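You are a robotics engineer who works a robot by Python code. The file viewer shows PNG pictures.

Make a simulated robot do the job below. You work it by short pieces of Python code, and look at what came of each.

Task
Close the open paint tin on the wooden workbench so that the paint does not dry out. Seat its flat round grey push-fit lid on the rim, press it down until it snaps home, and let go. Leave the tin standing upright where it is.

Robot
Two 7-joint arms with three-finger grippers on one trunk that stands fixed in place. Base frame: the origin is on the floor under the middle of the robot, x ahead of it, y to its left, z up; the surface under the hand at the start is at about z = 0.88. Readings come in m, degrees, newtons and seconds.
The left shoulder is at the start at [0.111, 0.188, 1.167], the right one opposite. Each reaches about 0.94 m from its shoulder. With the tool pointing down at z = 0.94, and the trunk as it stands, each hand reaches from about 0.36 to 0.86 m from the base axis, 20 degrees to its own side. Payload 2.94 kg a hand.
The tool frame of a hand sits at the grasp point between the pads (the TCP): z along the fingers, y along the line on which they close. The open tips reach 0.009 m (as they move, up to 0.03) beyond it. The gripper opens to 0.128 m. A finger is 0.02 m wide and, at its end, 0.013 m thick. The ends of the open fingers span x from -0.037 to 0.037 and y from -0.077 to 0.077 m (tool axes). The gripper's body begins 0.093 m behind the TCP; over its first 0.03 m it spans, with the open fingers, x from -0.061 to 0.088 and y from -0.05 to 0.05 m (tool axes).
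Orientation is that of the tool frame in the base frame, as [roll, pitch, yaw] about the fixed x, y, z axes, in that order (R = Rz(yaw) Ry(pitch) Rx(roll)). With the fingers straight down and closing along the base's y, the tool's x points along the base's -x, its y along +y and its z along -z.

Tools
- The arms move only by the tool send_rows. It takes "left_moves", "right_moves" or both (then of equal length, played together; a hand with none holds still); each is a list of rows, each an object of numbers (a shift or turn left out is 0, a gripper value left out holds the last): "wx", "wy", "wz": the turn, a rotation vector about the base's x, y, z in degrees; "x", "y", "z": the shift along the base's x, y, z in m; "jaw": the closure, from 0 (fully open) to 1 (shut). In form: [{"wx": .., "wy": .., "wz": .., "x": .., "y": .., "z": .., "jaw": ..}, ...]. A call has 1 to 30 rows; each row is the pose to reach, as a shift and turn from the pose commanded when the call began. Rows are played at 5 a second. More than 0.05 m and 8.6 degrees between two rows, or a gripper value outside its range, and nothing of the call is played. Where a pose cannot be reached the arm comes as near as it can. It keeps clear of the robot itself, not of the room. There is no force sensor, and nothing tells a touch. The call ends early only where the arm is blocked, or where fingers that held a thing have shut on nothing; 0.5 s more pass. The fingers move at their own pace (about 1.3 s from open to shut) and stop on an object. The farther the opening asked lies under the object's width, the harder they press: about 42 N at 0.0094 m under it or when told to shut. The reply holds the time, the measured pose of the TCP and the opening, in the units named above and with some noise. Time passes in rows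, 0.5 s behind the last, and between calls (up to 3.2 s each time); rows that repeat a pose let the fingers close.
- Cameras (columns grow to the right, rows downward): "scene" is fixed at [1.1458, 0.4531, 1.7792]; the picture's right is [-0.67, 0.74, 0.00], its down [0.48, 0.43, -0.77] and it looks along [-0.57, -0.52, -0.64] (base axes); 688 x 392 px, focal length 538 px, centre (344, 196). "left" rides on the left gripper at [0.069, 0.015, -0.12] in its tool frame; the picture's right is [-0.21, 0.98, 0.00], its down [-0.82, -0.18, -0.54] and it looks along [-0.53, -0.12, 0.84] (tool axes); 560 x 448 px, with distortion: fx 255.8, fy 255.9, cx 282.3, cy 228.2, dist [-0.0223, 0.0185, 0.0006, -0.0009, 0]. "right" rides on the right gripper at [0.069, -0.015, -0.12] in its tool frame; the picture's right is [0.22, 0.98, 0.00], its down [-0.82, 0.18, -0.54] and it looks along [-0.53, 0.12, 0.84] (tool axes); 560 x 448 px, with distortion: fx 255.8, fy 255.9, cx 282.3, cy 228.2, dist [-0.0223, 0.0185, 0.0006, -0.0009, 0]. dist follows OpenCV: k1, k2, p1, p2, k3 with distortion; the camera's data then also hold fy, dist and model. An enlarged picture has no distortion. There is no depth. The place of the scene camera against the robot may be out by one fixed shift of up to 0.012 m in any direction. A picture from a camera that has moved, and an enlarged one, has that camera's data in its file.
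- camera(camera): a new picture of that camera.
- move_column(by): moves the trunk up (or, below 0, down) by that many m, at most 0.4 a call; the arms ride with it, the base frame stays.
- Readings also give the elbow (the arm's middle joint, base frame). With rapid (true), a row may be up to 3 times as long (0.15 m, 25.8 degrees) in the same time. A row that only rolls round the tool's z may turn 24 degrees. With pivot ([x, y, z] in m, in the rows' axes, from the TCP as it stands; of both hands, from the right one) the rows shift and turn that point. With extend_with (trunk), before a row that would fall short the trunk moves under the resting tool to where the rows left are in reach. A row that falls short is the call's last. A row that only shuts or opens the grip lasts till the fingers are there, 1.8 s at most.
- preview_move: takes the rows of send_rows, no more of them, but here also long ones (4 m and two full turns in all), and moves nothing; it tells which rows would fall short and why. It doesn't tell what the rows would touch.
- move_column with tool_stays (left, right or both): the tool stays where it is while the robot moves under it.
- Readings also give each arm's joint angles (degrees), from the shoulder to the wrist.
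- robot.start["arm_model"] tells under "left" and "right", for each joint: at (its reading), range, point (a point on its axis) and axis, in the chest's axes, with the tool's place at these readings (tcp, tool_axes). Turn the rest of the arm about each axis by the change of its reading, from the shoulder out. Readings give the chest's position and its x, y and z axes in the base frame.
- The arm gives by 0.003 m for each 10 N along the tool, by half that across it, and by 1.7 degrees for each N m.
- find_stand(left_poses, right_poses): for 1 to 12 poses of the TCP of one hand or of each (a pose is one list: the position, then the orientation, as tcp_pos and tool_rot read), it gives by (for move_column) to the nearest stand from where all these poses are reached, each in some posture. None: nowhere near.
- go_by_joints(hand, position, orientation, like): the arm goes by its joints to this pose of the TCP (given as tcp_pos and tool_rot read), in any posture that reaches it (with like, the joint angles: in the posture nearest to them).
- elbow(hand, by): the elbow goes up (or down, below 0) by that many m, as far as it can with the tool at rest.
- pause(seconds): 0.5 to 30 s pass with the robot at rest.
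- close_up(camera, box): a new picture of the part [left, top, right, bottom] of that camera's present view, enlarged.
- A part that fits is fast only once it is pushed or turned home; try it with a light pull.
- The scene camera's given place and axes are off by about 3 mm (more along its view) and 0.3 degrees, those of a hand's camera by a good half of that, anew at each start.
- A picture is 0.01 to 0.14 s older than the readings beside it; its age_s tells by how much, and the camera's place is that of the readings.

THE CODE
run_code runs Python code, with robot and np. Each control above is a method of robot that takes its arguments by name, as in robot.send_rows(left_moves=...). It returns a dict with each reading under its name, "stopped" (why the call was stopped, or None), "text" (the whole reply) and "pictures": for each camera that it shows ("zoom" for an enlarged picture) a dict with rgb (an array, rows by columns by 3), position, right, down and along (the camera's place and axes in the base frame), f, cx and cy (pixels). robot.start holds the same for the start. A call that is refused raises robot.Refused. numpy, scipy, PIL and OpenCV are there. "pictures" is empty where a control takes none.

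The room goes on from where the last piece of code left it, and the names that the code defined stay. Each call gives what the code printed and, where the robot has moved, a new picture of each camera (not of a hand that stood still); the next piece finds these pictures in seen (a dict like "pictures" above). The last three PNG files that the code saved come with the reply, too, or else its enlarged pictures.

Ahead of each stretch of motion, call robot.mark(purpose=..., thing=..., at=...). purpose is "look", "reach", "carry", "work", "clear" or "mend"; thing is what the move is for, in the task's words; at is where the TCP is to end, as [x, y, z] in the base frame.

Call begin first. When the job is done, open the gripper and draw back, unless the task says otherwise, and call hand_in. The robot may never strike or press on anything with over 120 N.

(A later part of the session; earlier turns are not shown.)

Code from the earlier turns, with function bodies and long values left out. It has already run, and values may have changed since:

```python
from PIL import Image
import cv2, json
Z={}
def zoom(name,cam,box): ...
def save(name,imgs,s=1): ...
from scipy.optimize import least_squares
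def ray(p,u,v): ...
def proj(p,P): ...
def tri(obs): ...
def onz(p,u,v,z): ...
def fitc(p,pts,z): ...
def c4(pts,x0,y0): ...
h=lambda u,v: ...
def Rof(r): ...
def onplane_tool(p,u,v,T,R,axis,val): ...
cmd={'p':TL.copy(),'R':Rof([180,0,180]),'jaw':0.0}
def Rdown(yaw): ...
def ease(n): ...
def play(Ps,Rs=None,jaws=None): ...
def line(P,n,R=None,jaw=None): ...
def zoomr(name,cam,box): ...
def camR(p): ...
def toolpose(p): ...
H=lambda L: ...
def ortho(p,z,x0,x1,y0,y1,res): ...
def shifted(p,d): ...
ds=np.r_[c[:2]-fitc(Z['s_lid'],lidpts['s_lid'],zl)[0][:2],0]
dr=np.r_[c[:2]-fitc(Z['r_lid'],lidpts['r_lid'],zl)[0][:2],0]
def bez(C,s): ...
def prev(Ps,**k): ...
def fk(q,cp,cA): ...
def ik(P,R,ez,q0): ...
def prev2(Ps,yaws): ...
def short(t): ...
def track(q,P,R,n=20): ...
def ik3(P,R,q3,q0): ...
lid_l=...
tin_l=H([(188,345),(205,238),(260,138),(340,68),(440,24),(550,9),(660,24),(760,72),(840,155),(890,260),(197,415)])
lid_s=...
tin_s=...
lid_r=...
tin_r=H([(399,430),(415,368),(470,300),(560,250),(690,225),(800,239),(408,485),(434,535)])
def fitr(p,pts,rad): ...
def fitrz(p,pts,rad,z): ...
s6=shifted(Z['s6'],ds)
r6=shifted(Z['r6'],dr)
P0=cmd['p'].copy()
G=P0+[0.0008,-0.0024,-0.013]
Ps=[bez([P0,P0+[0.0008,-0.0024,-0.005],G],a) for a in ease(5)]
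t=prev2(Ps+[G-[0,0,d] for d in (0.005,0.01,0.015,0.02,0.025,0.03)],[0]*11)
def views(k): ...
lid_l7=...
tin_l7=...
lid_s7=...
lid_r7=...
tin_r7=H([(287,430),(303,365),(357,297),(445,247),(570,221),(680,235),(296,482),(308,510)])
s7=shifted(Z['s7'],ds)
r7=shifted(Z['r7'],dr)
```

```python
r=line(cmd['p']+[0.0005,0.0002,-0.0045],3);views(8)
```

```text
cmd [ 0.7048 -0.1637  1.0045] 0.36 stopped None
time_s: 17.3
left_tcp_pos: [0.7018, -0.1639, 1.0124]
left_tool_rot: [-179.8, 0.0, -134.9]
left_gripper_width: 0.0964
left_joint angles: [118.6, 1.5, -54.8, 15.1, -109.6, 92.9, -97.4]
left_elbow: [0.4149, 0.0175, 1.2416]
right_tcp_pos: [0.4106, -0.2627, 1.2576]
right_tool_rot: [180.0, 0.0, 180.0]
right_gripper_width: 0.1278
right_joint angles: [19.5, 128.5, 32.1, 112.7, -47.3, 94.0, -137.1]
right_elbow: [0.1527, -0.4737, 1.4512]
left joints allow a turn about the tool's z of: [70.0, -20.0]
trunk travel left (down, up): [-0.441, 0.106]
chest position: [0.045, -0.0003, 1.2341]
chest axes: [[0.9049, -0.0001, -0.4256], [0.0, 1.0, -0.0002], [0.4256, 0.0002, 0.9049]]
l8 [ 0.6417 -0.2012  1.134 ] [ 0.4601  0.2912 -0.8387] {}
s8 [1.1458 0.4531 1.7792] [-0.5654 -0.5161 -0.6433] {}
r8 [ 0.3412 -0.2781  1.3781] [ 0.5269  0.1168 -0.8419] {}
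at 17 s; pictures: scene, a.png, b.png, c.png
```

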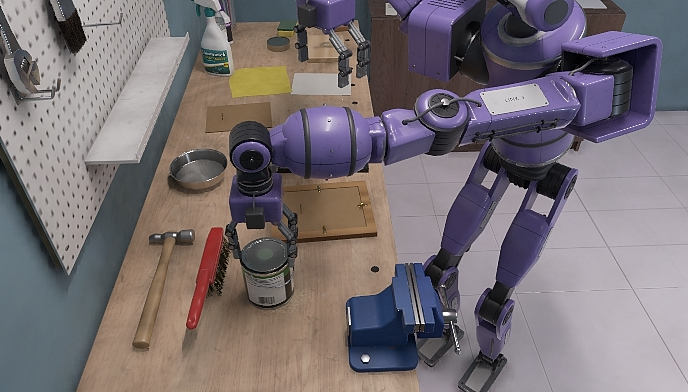

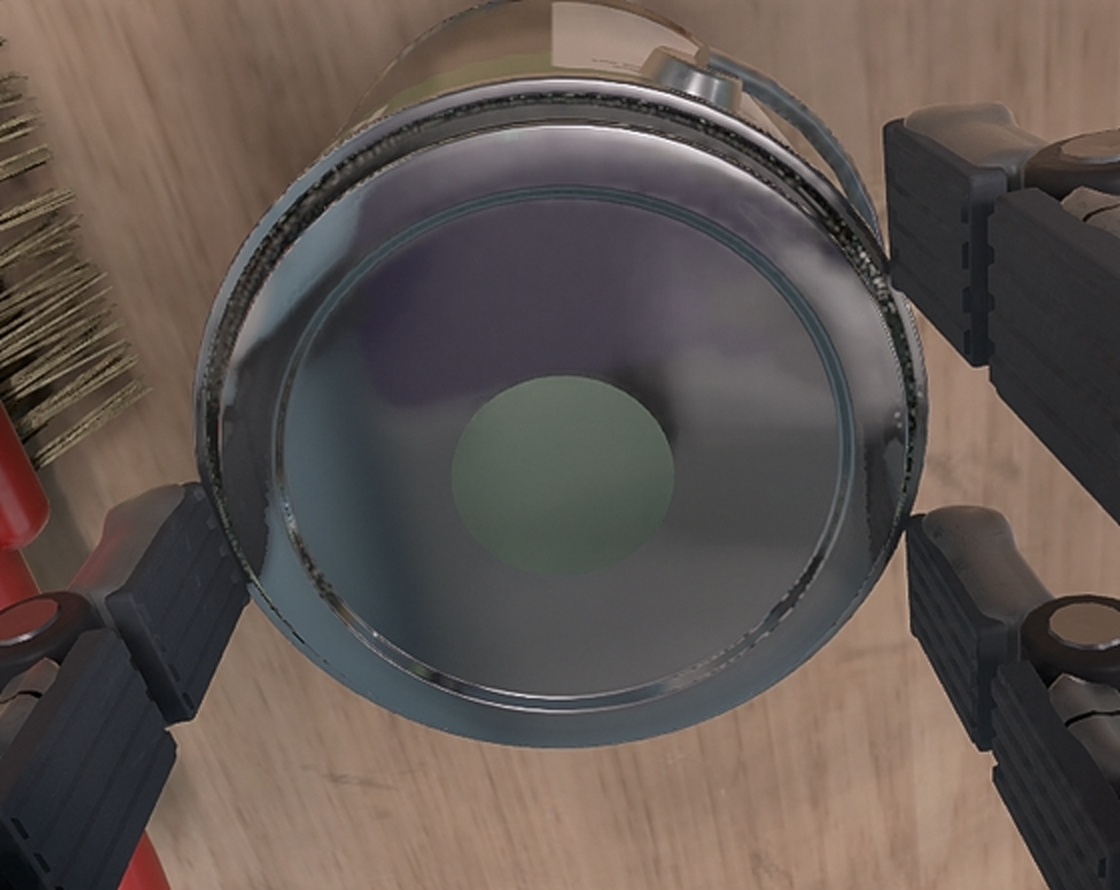

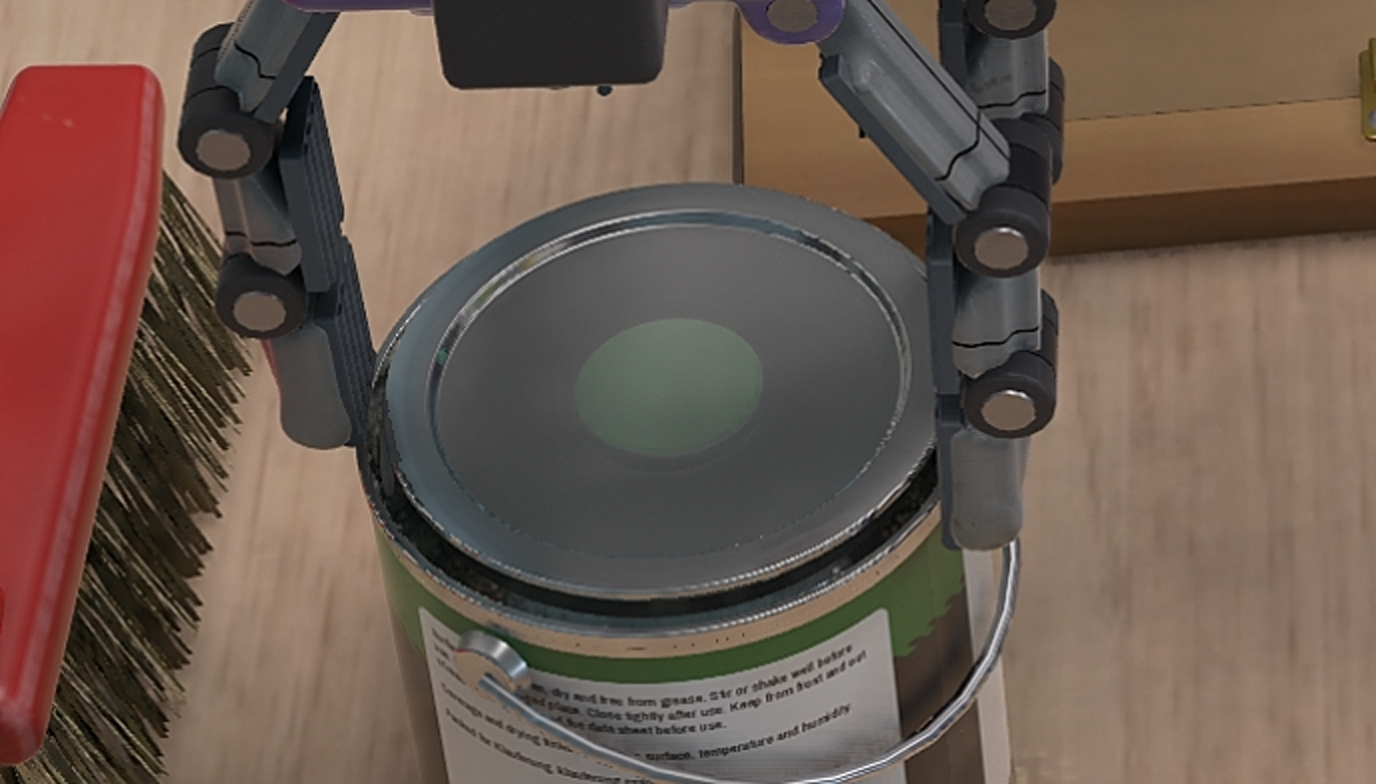

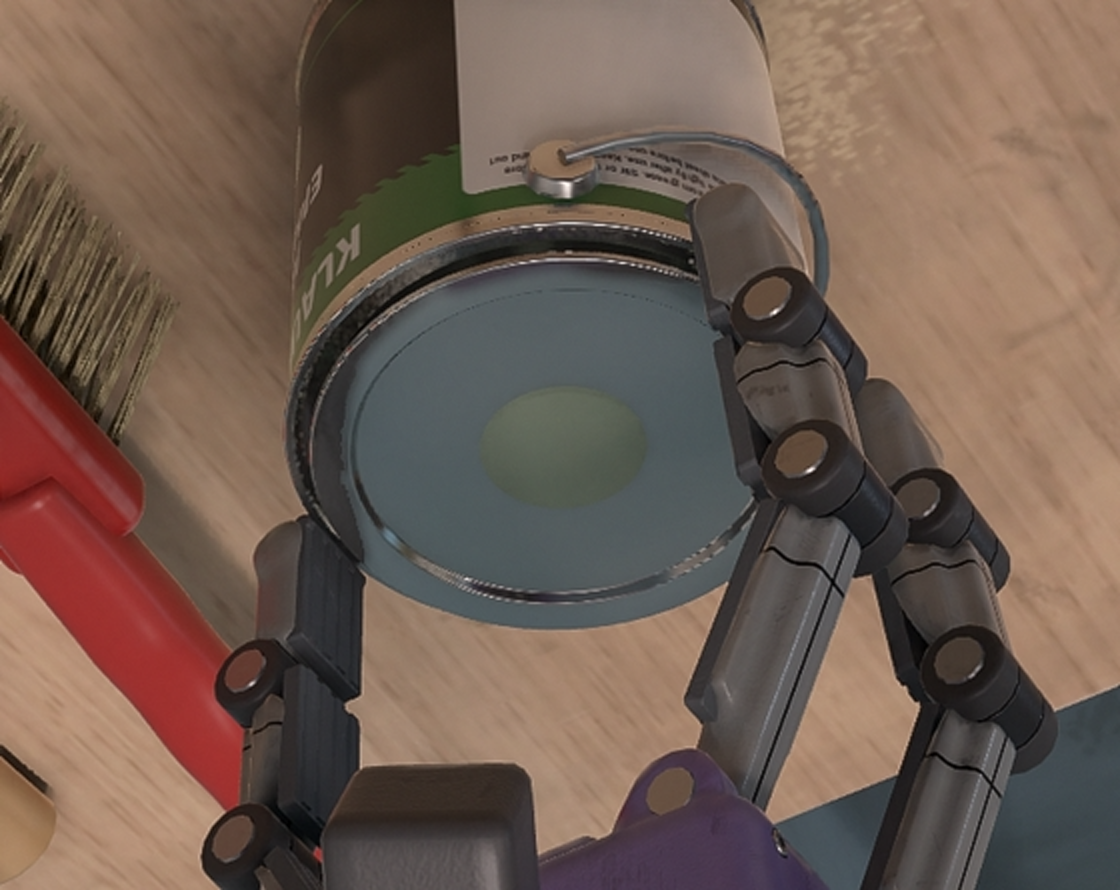

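```python
P0=cmd['p'].copy()
A=P0+[0,0,0.0035];B=np.array([0.7033,-0.1625,1.0275])
Ps=[A,A]+[A+(B-A)*a for a in ease(4)]+[B]
js=[0.36,0.15,0.15,0.15,0.15,0.3,0.88]
t=prev2(Ps,[0]*len(Ps));print(t)
if t.startswith('every'):
    robot.mark(purpose='reach',thing='top of the lid',at=[0.702,-0.162,1.031])
    r=play(Ps,jaws=js);views(9)
```

```text
every row is in reach
cmd [ 0.7033 -0.1625  1.0275] 0.88 stopped None
time_s: 20.2
left_tcp_pos: [0.7009, -0.1623, 1.0329]
left_tool_rot: [-179.7, 0.1, -134.8]
left_gripper_width: 0.0148
left_joint angles: [118.7, 3.9, -55.4, 20.1, -108.4, 95.0, -94.7]
left_elbow: [0.4275, 0.0314, 1.2459]
right_tcp_pos: [0.4112, -0.2618, 1.2575]
right_tool_rot: [180.0, 0.0, 180.0]
right_gripper_width: 0.1278
right_joint angles: [19.4, 128.5, 32.0, 112.7, -47.3, 93.9, -137.2]
right_elbow: [0.1501, -0.4701, 1.4501]
left joints allow a turn about the tool's z of: [70.0, -270.0]
trunk travel left (down, up): [-0.441, 0.106]
chest position: [0.0462, -0.0006, 1.2334]
chest axes: [[0.9048, 0.0, -0.4259], [0.0, 1.0, 0.0001], [0.4259, 0.0, 0.9048]]
l9 [ 0.6409 -0.2006  1.1508] [ 0.4598  0.2915 -0.8388] {}
s9 [1.1458 0.4531 1.7792] [-0.5654 -0.5161 -0.6433] {}
r9 [ 0.343  -0.2773  1.3779] [ 0.5289  0.1164 -0.8407] {}
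at 20 s; pictures: scene, left, a.png, b.png, c.png
```

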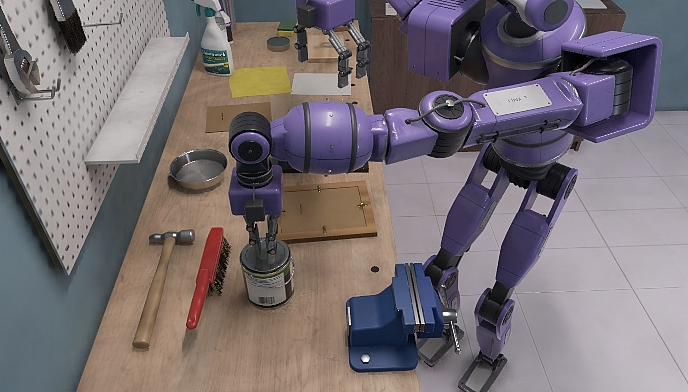

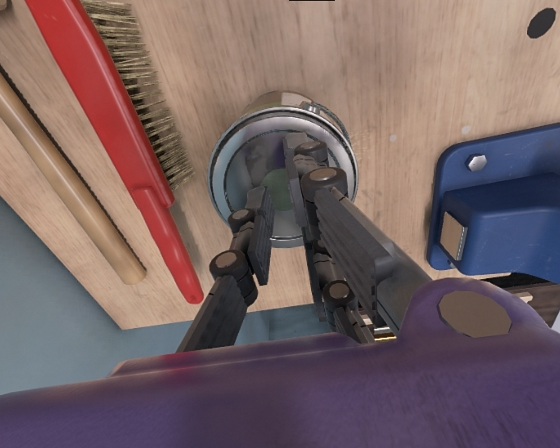

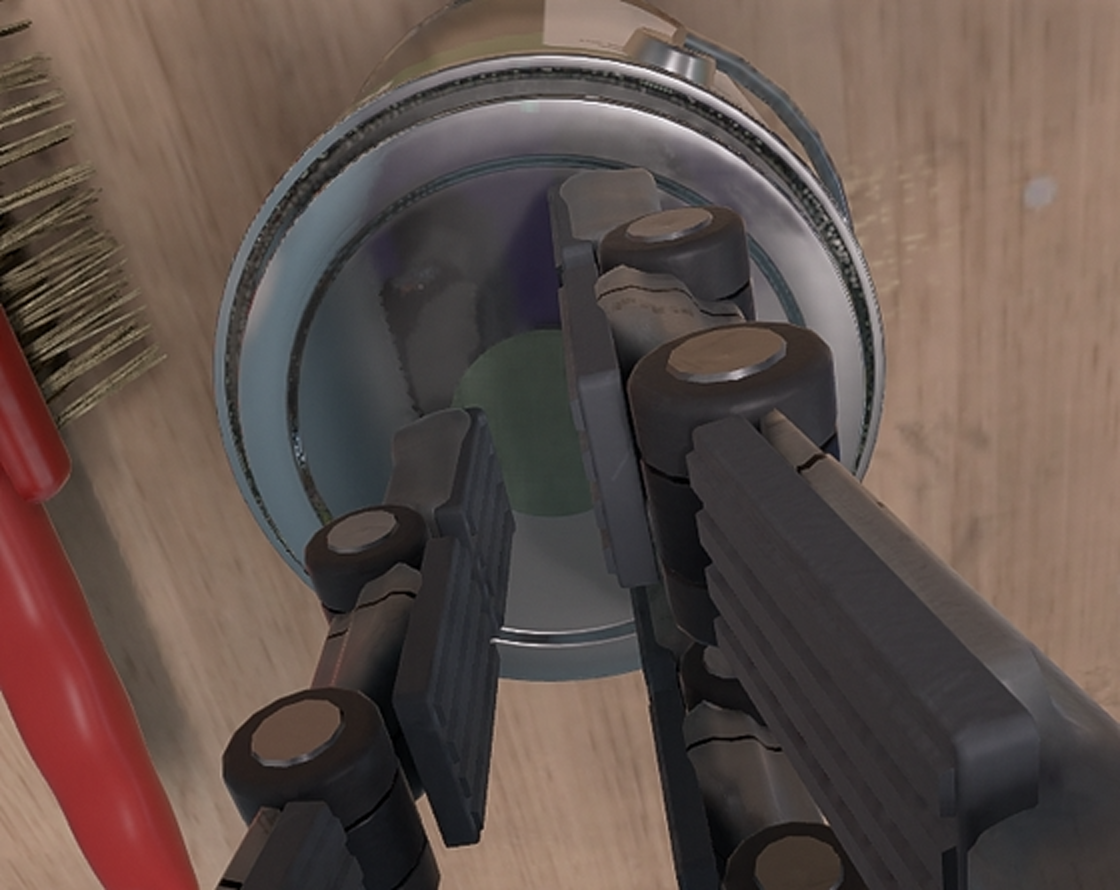

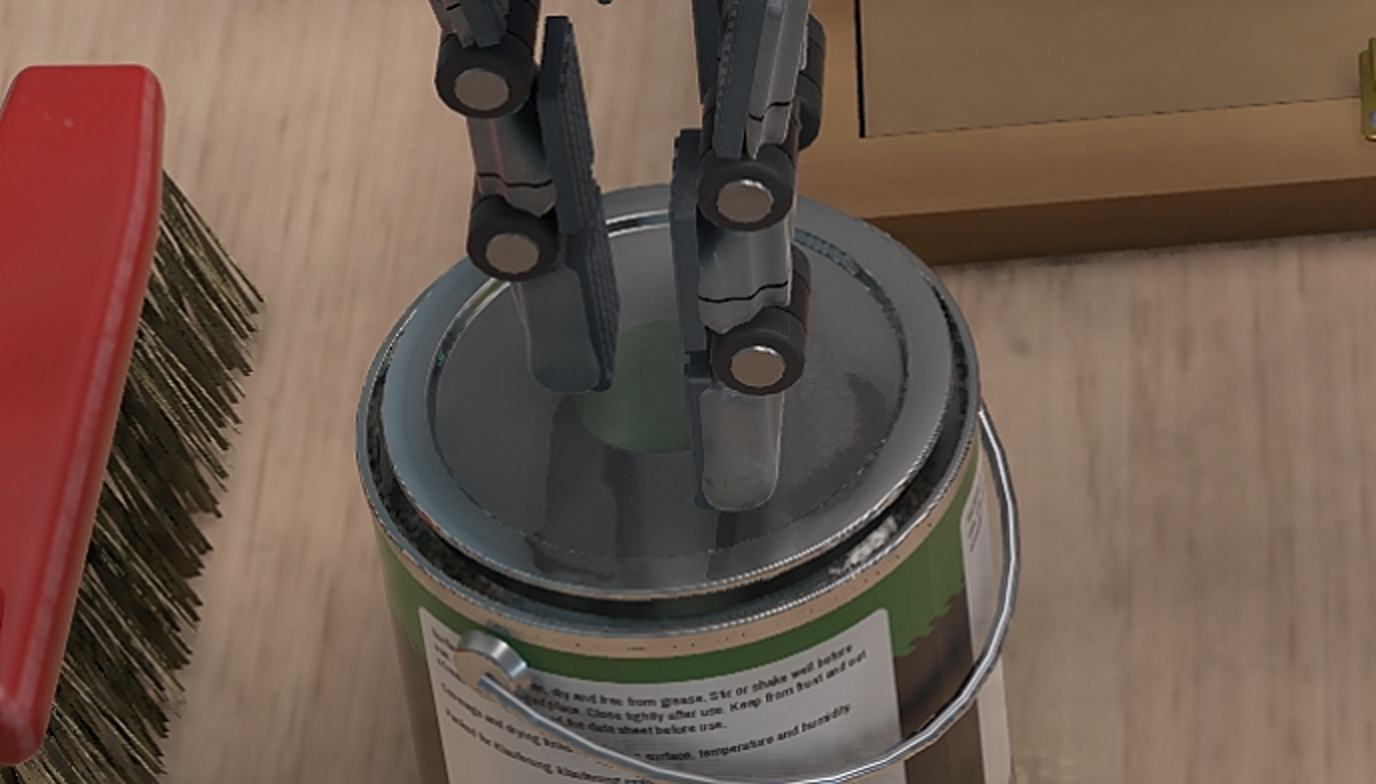

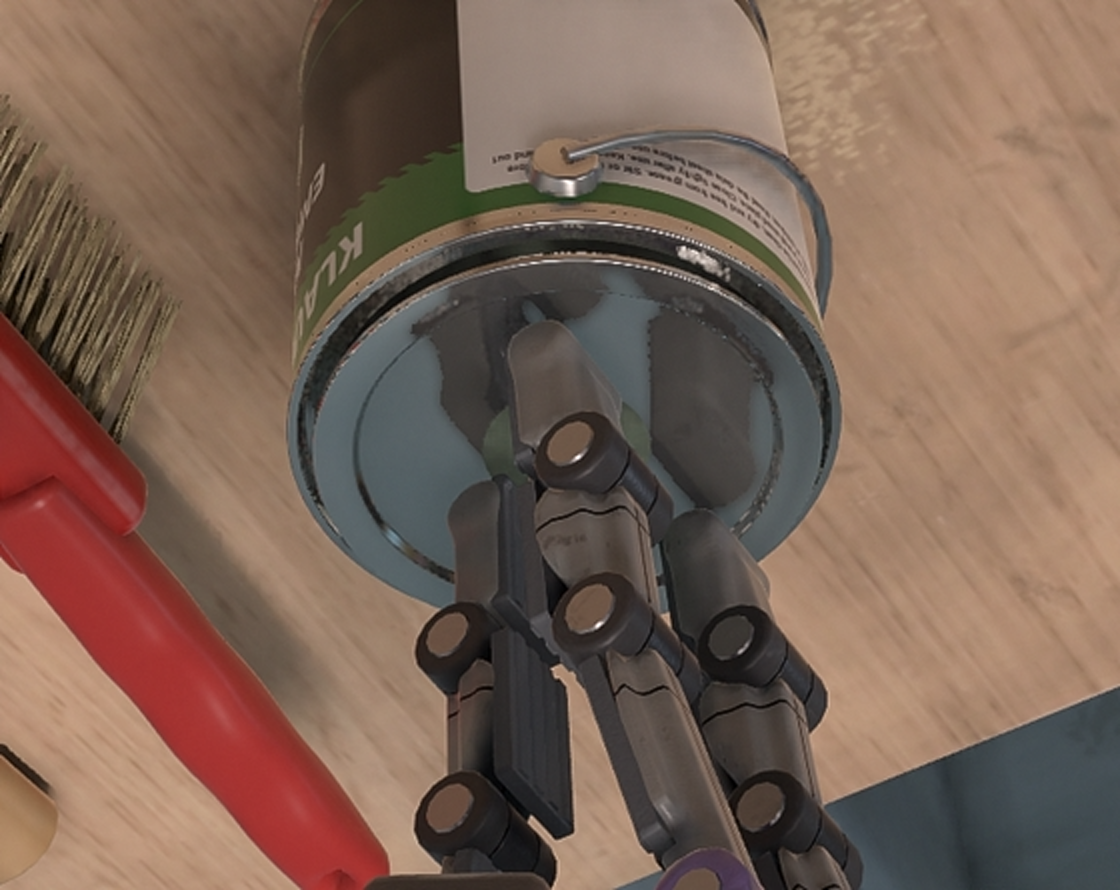

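```python
P0=cmd['p'].copy();G=P0+[0.0005,0,-0.0225]
Ps=[P0+(G-P0)*a for a in ease(7)]
t=prev2(Ps,[0]*len(Ps));print(t)
if t.startswith('every'):
    robot.mark(purpose='work',thing='lid',at=[0.702,-0.162,1.018])
    r=play(Ps);views(10)
```

```text
every row is in reach
cmd [ 0.7038 -0.1625  1.005 ] 0.88 stopped None
time_s: 21.9
left_tcp_pos: [0.6999, -0.1617, 1.0219]
left_tool_rot: [-179.6, 0.3, -134.9]
left_gripper_width: 0.0148
left_joint angles: [119.0, 2.0, -55.8, 15.8, -108.4, 93.3, -97.0]
left_elbow: [0.4171, 0.0207, 1.2505]
right_tcp_pos: [0.4093, -0.2627, 1.2579]
right_tool_rot: [180.0, 0.1, -179.9]
right_gripper_width: 0.1278
right_joint angles: [19.3, 128.6, 32.0, 112.8, -47.3, 93.8, -137.2]
right_elbow: [0.1513, -0.4705, 1.4536]
left joints allow a turn about the tool's z of: [70.0, -20.0]
trunk travel left (down, up): [-0.441, 0.106]
chest position: [0.0426, -0.001, 1.2353]
chest axes: [[0.9059, -0.0001, -0.4234], [-0.0001, 1.0, -0.0004], [0.4234, 0.0004, 0.9059]]
l10 [ 0.6415 -0.2005  1.1418] [ 0.4618  0.2905 -0.8381] {}
s10 [1.1458 0.4531 1.7792] [-0.5654 -0.5161 -0.6433] {}
r10 [ 0.3404 -0.2773  1.3771] [ 0.5299  0.1163 -0.8401] {}
at 22 s; pictures: scene, left, a.png, b.png, c.png
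```

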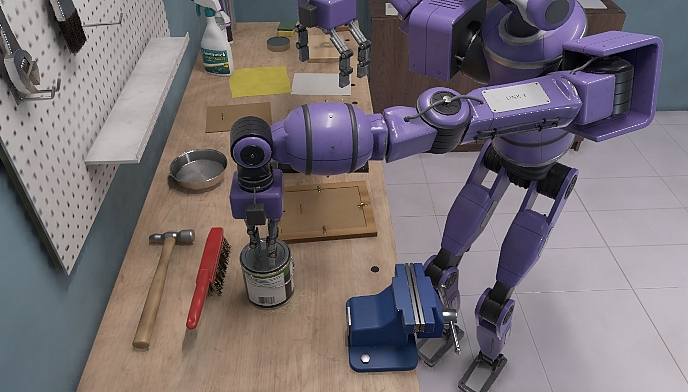

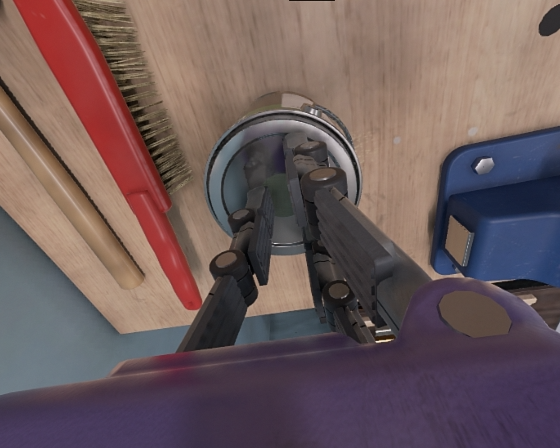

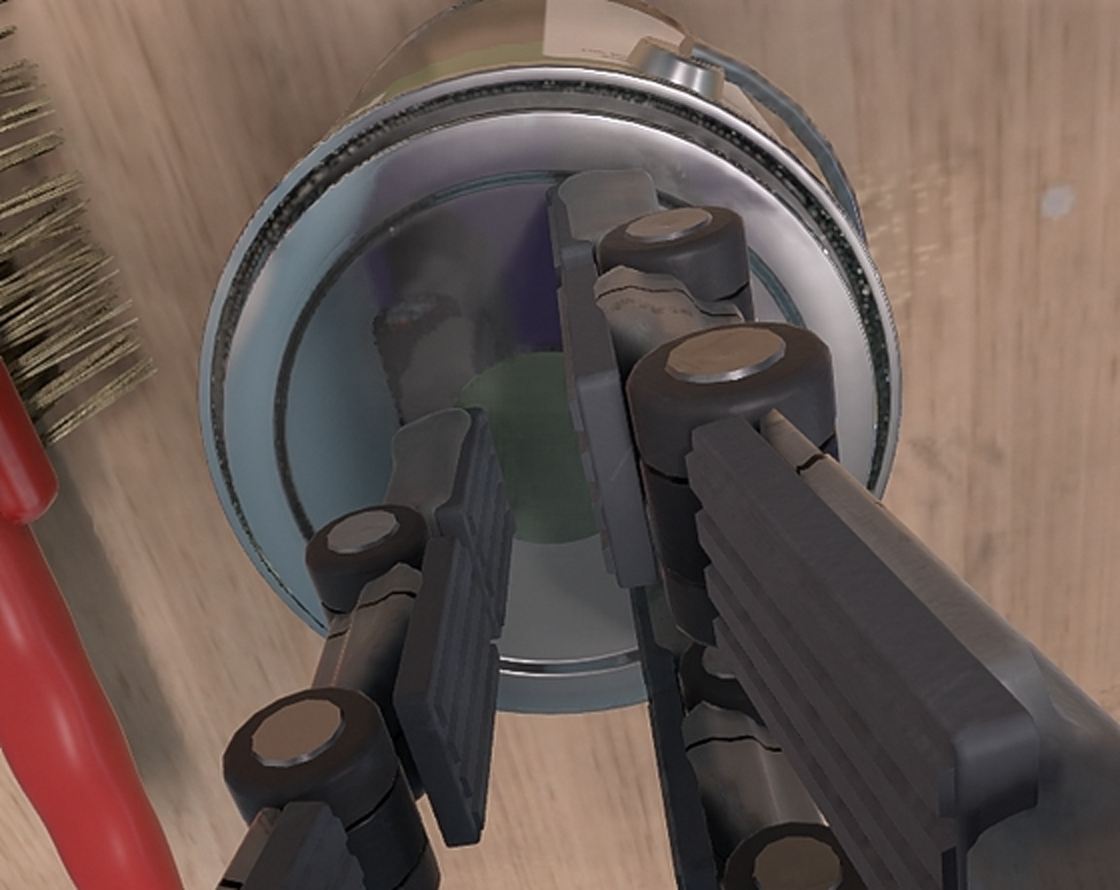

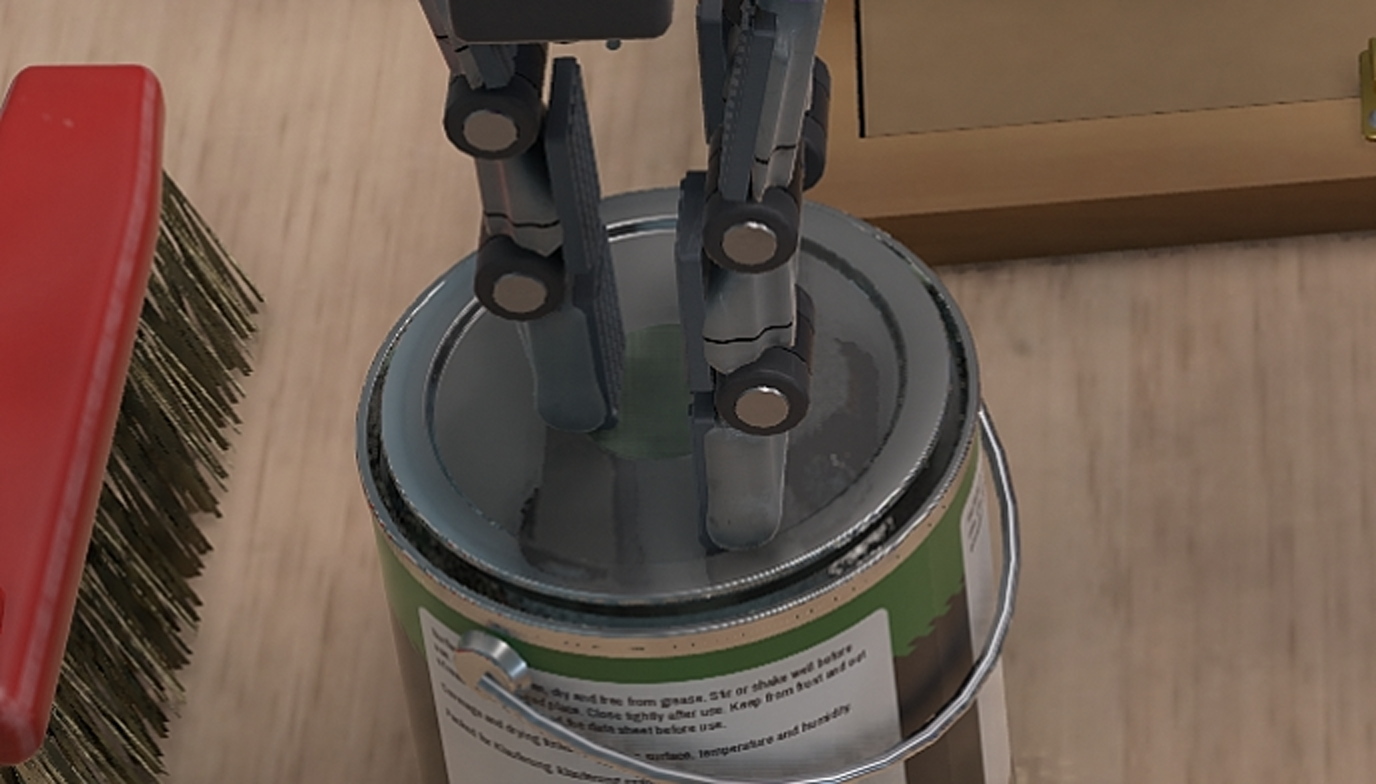

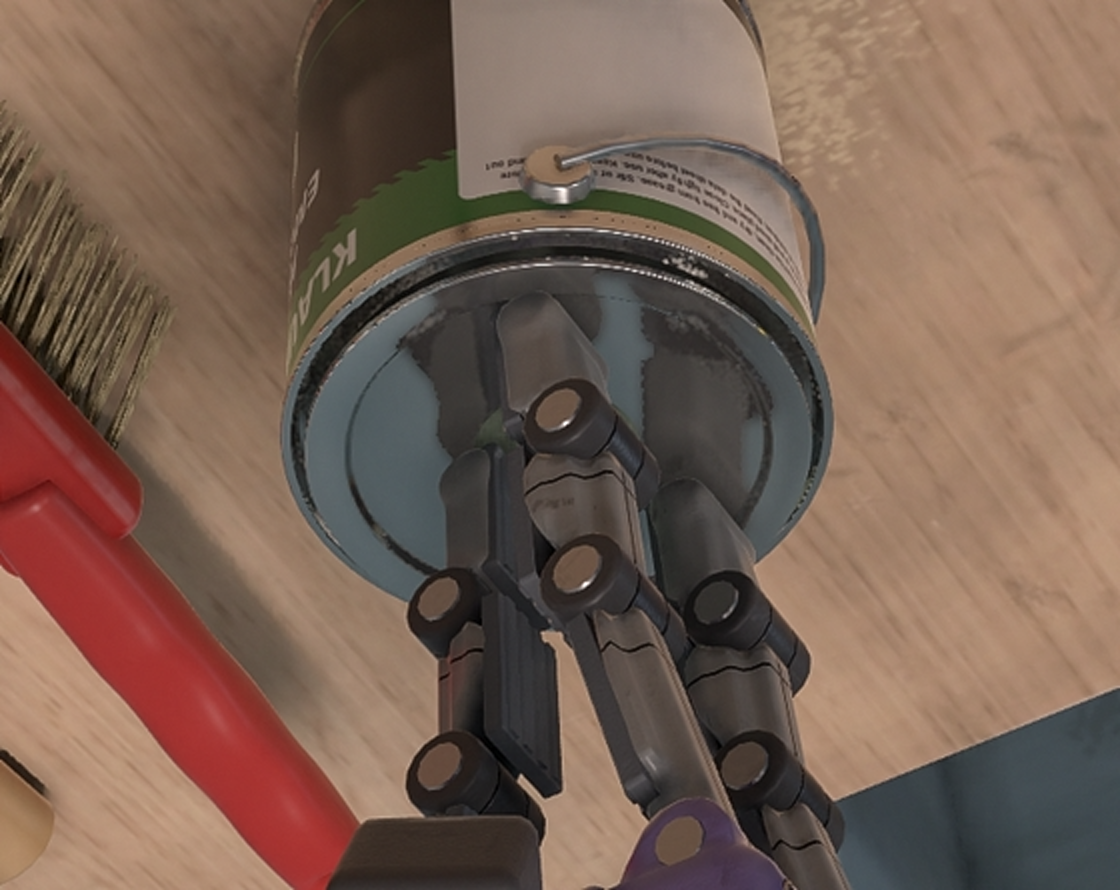

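```python
def strip(keys,x0=235,x1=395,y0=255,y1=335,s=4):
    return [cv2.resize(np.clip(Z[k]['rgb'][y0:y1,x0:x1]*1.6,0,255).astype(np.uint8),None,fx=s,fy=s,interpolation=cv2.INTER_CUBIC) for k in keys]
a=strip(['s5','s8','s9','s10']);Image.fromarray(np.vstack([np.hstack(a[:2]),np.hstack(a[2:])])).save('a.png')
for k in ['s5','s7','s8','s9','s10']:
    print(k,Z[k]['rgb'][288:320,316:334].mean((1,2)).round().astype(int))
```

```text
s5 [ 99  99  99  99  98  98  98  98  98  97  97  96  96  96  96  95  95  94
  94  96  92  76  72  74  73  75  78  81  92  99  91 103]
s7 [ 82  83  84  86  84  90 100  92  87  98  84  48  28  26  27  27  27  27
  27  26  33  49  56  57  56  57  66  72  88  99  94 112]
s8 [ 83  83  83  83  84  82  90  99  93 101 102  71  38  24  25  27  27  27
  27  25  34  52  57  56  54  57  68  74  88  99  94 112]
s9 [ 66  66  66  67  69  66  78  94  90 101 103  68  37  25  26  29  29  30
  30  29  29  33  41  50  51  53  62  66  79  92  90 107]
s10 [ 67  67  66  67  68  70  72  73  78  89  87  78  80  71  41  24  23  24
  23  21  31  48  52  50  48  53  68  72  83  93  91 108]
at 22 s; pictures: a.png
```

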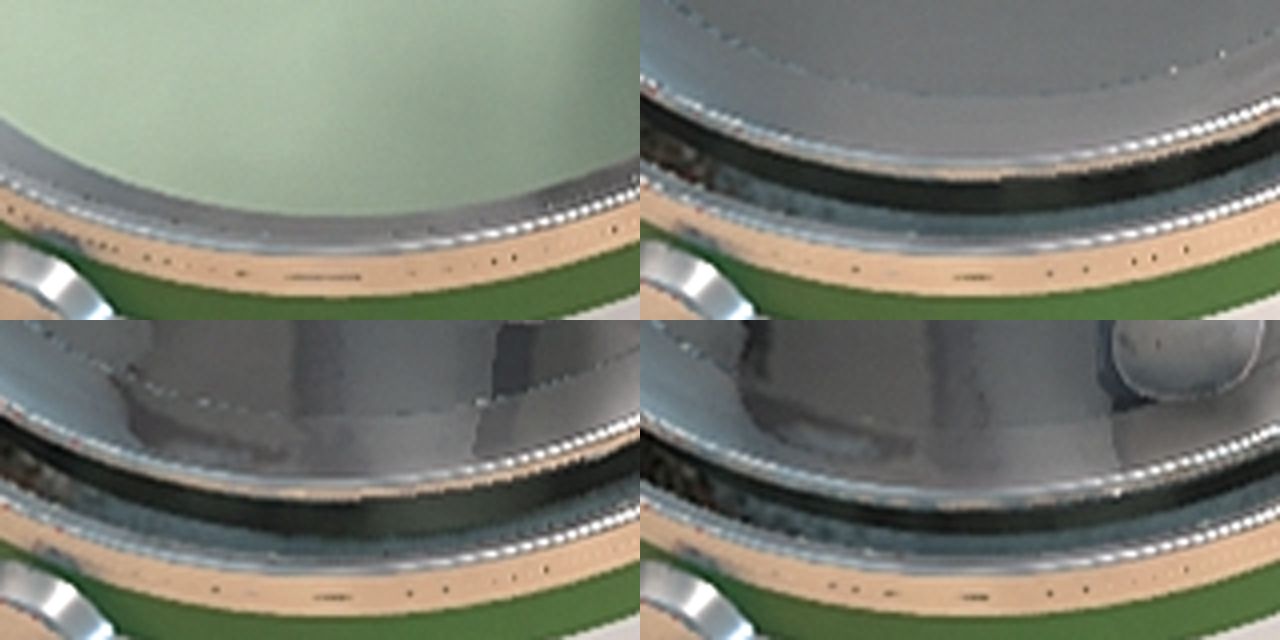

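```python
P0=cmd['p'].copy();G=P0+[0.0,0,-0.010]
Ps=[P0+(G-P0)*a for a in ease(4)]
t=prev2(Ps,[0]*len(Ps));print(t)
if t.startswith('every'):
    r=play(Ps);views(11)
    a=strip(['s5','s9','s10','s11']);Image.fromarray(np.vstack([np.hstack(a[:2]),np.hstack(a[2:])])).save('c.png')
    for k in ['s9','s10','s11']: print(k,Z[k]['rgb'][288:320,316:334].mean((1,2)).round().astype(int))
```

```text
every row is in reach
cmd [ 0.7038 -0.1625  0.995 ] 0.88 stopped None
time_s: 23.0
left_tcp_pos: [0.6995, -0.1614, 1.0217]
left_tool_rot: [-179.2, 0.3, -134.9]
left_gripper_width: 0.0149
left_joint angles: [118.6, 2.5, -55.9, 17.1, -108.4, 93.1, -96.5]
left_elbow: [0.4206, 0.0256, 1.2443]
right_tcp_pos: [0.4074, -0.2609, 1.2594]
right_tool_rot: [-179.9, 0.1, -179.9]
right_gripper_width: 0.1278
right_joint angles: [19.3, 128.6, 32.0, 112.8, -47.4, 93.8, -137.2]
right_elbow: [0.1536, -0.4723, 1.453]
left joints allow a turn about the tool's z of: [70.0, -270.0]
trunk travel left (down, up): [-0.441, 0.106]
chest position: [0.0421, 0.0008, 1.2342]
chest axes: [[0.9064, -0.0004, -0.4224], [-0.0001, 1.0, -0.0011], [0.4224, 0.001, 0.9064]]
l11 [ 0.6388 -0.1997  1.1408] [ 0.4666  0.2884 -0.8362] {}
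s11 [1.1458 0.4531 1.7792] [-0.5654 -0.5161 -0.6433] {}
r11 [ 0.3386 -0.2768  1.3783] [ 0.531   0.1145 -0.8396] {}
s9 [ 66  66  66  67  69  66  78  94  90 101 103  68  37  25  26  29  29  30
  30  29  29  33  41  50  51  53  62  66  79  92  90 107]
s10 [ 67  67  66  67  68  70  72  73  78  89  87  78  80  71  41  24  23  24
  23  21  31  48  52  50  48  53  68  72  83  93  91 108]
s11 [ 65  65  64  64  65  68  71  71  78  90  87  75  71  61  39  23  22  23
  23  22  32  48  52  50  48  53  68  74  85  91  89 108]
at 23 s; pictures: scene, a.png, b.png, c.png
```

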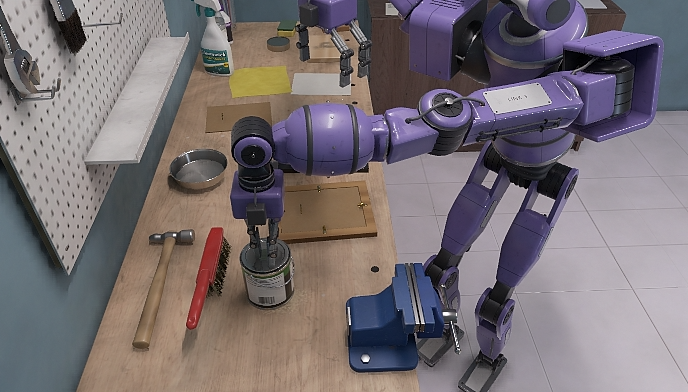

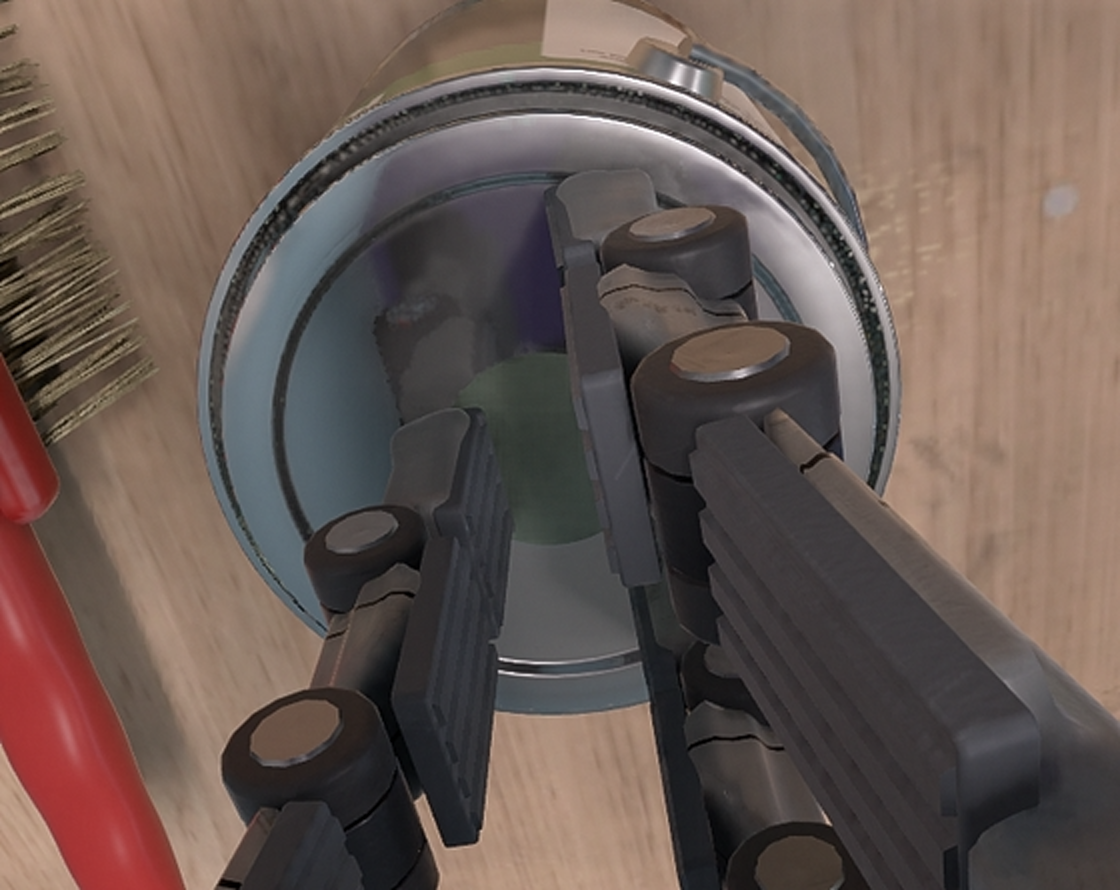

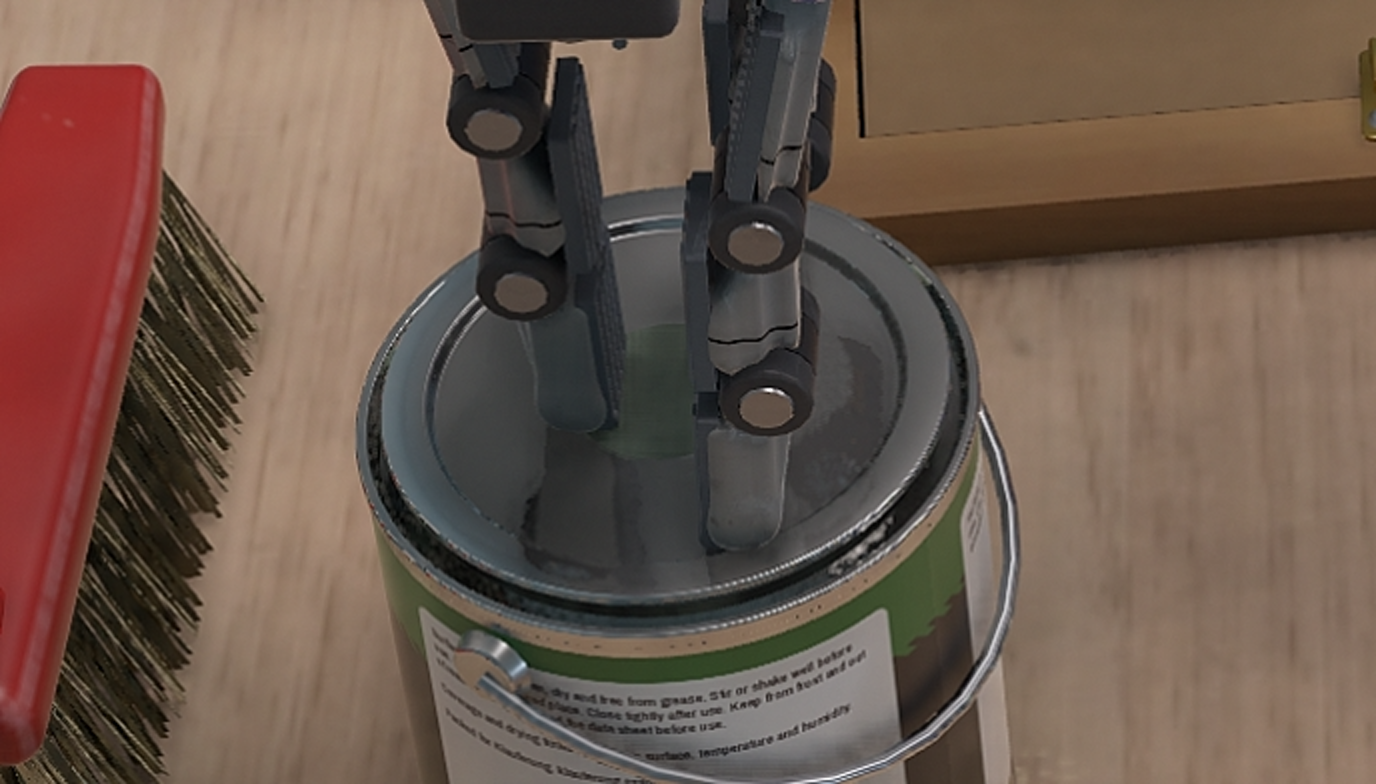

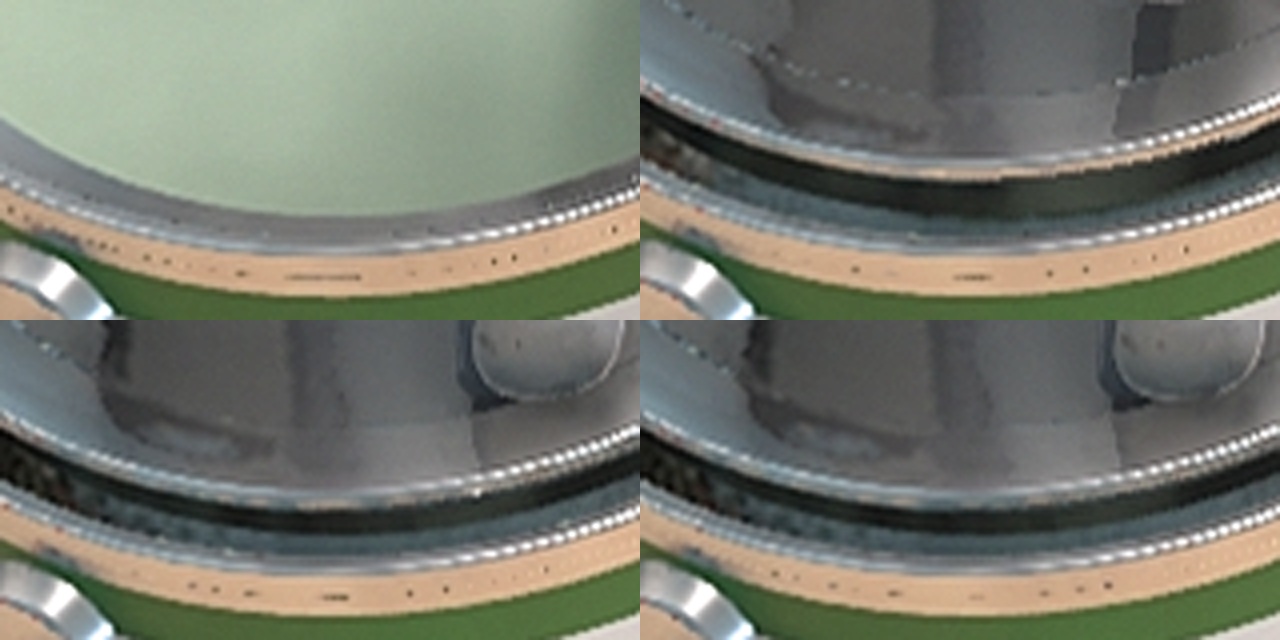

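```python
P0=cmd['p'].copy();B=np.array([0.704,-0.163,1.0235]);G=np.array([0.7044,-0.1639,1.009])
Ps=[P0+(B-P0)*a for a in ease(5)]+[B]+[B+(G-B)*a for a in ease(4)]
js=[0.88]*5+[0.14]*5
t=prev2(Ps,[0]*len(Ps));print(t)
if t.startswith('every'):
    robot.mark(purpose='reach',thing='edge of the lid',at=[0.702,-0.164,1.0126])
    r=play(Ps,jaws=js);views(12)
    for k in ['s9','s11','s12']: print(k,Z[k]['rgb'][288:320,316:334].mean((1,2)).round().astype(int))
```

```text
every row is in reach
cmd [ 0.7044 -0.1639  1.009 ] 0.14 stopped None
time_s: 26.6
left_tcp_pos: [0.703, -0.1629, 1.0117]
left_tool_rot: [-179.8, 0.3, -134.8]
left_gripper_width: 0.1104
left_joint angles: [116.6, 2.0, -47.8, 18.5, -117.2, 94.5, -96.1]
left_elbow: [0.4214, 0.0245, 1.2355]
right_tcp_pos: [0.4112, -0.262, 1.2572]
right_tool_rot: [180.0, 0.0, 180.0]
right_gripper_width: 0.1278
right_joint angles: [19.5, 128.5, 32.1, 112.7, -47.3, 93.9, -137.2]
right_elbow: [0.1536, -0.4723, 1.453]
left joints allow a turn about the tool's z of: [70.0, -20.0]
trunk travel left (down, up): [-0.441, 0.106]
chest position: [0.0462, 0.0, 1.2349]
chest axes: [[0.9047, 0.0, -0.4261], [0.0, 1.0, 0.0], [0.4261, 0.0, 0.9047]]
l12 [ 0.6411 -0.2017  1.1313] [ 0.4606  0.295  -0.8372] {}
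s12 [1.1458 0.4531 1.7792] [-0.5654 -0.5161 -0.6433] {}
r12 [ 0.3414 -0.2777  1.3776] [ 0.5286  0.1157 -0.8409] {}
s9 [ 66  66  66  67  69  66  78  94  90 101 103  68  37  25  26  29  29  30
  30  29  29  33  41  50  51  53  62  66  79  92  90 107]
s11 [ 65  65  64  64  65  68  71  71  78  90  87  75  71  61  39  23  22  23
  23  22  32  48  52  50  48  53  68  74  85  91  89 108]
s12 [ 81  82  81  82  81  83  84  84  87  98  94  83  82  74  47  26  24  26
  25  24  34  51  55  52  50  56  75  83  93  96  93 113]
at 27 s; pictures: scene, right, left, a.png, b.png, c.png
```

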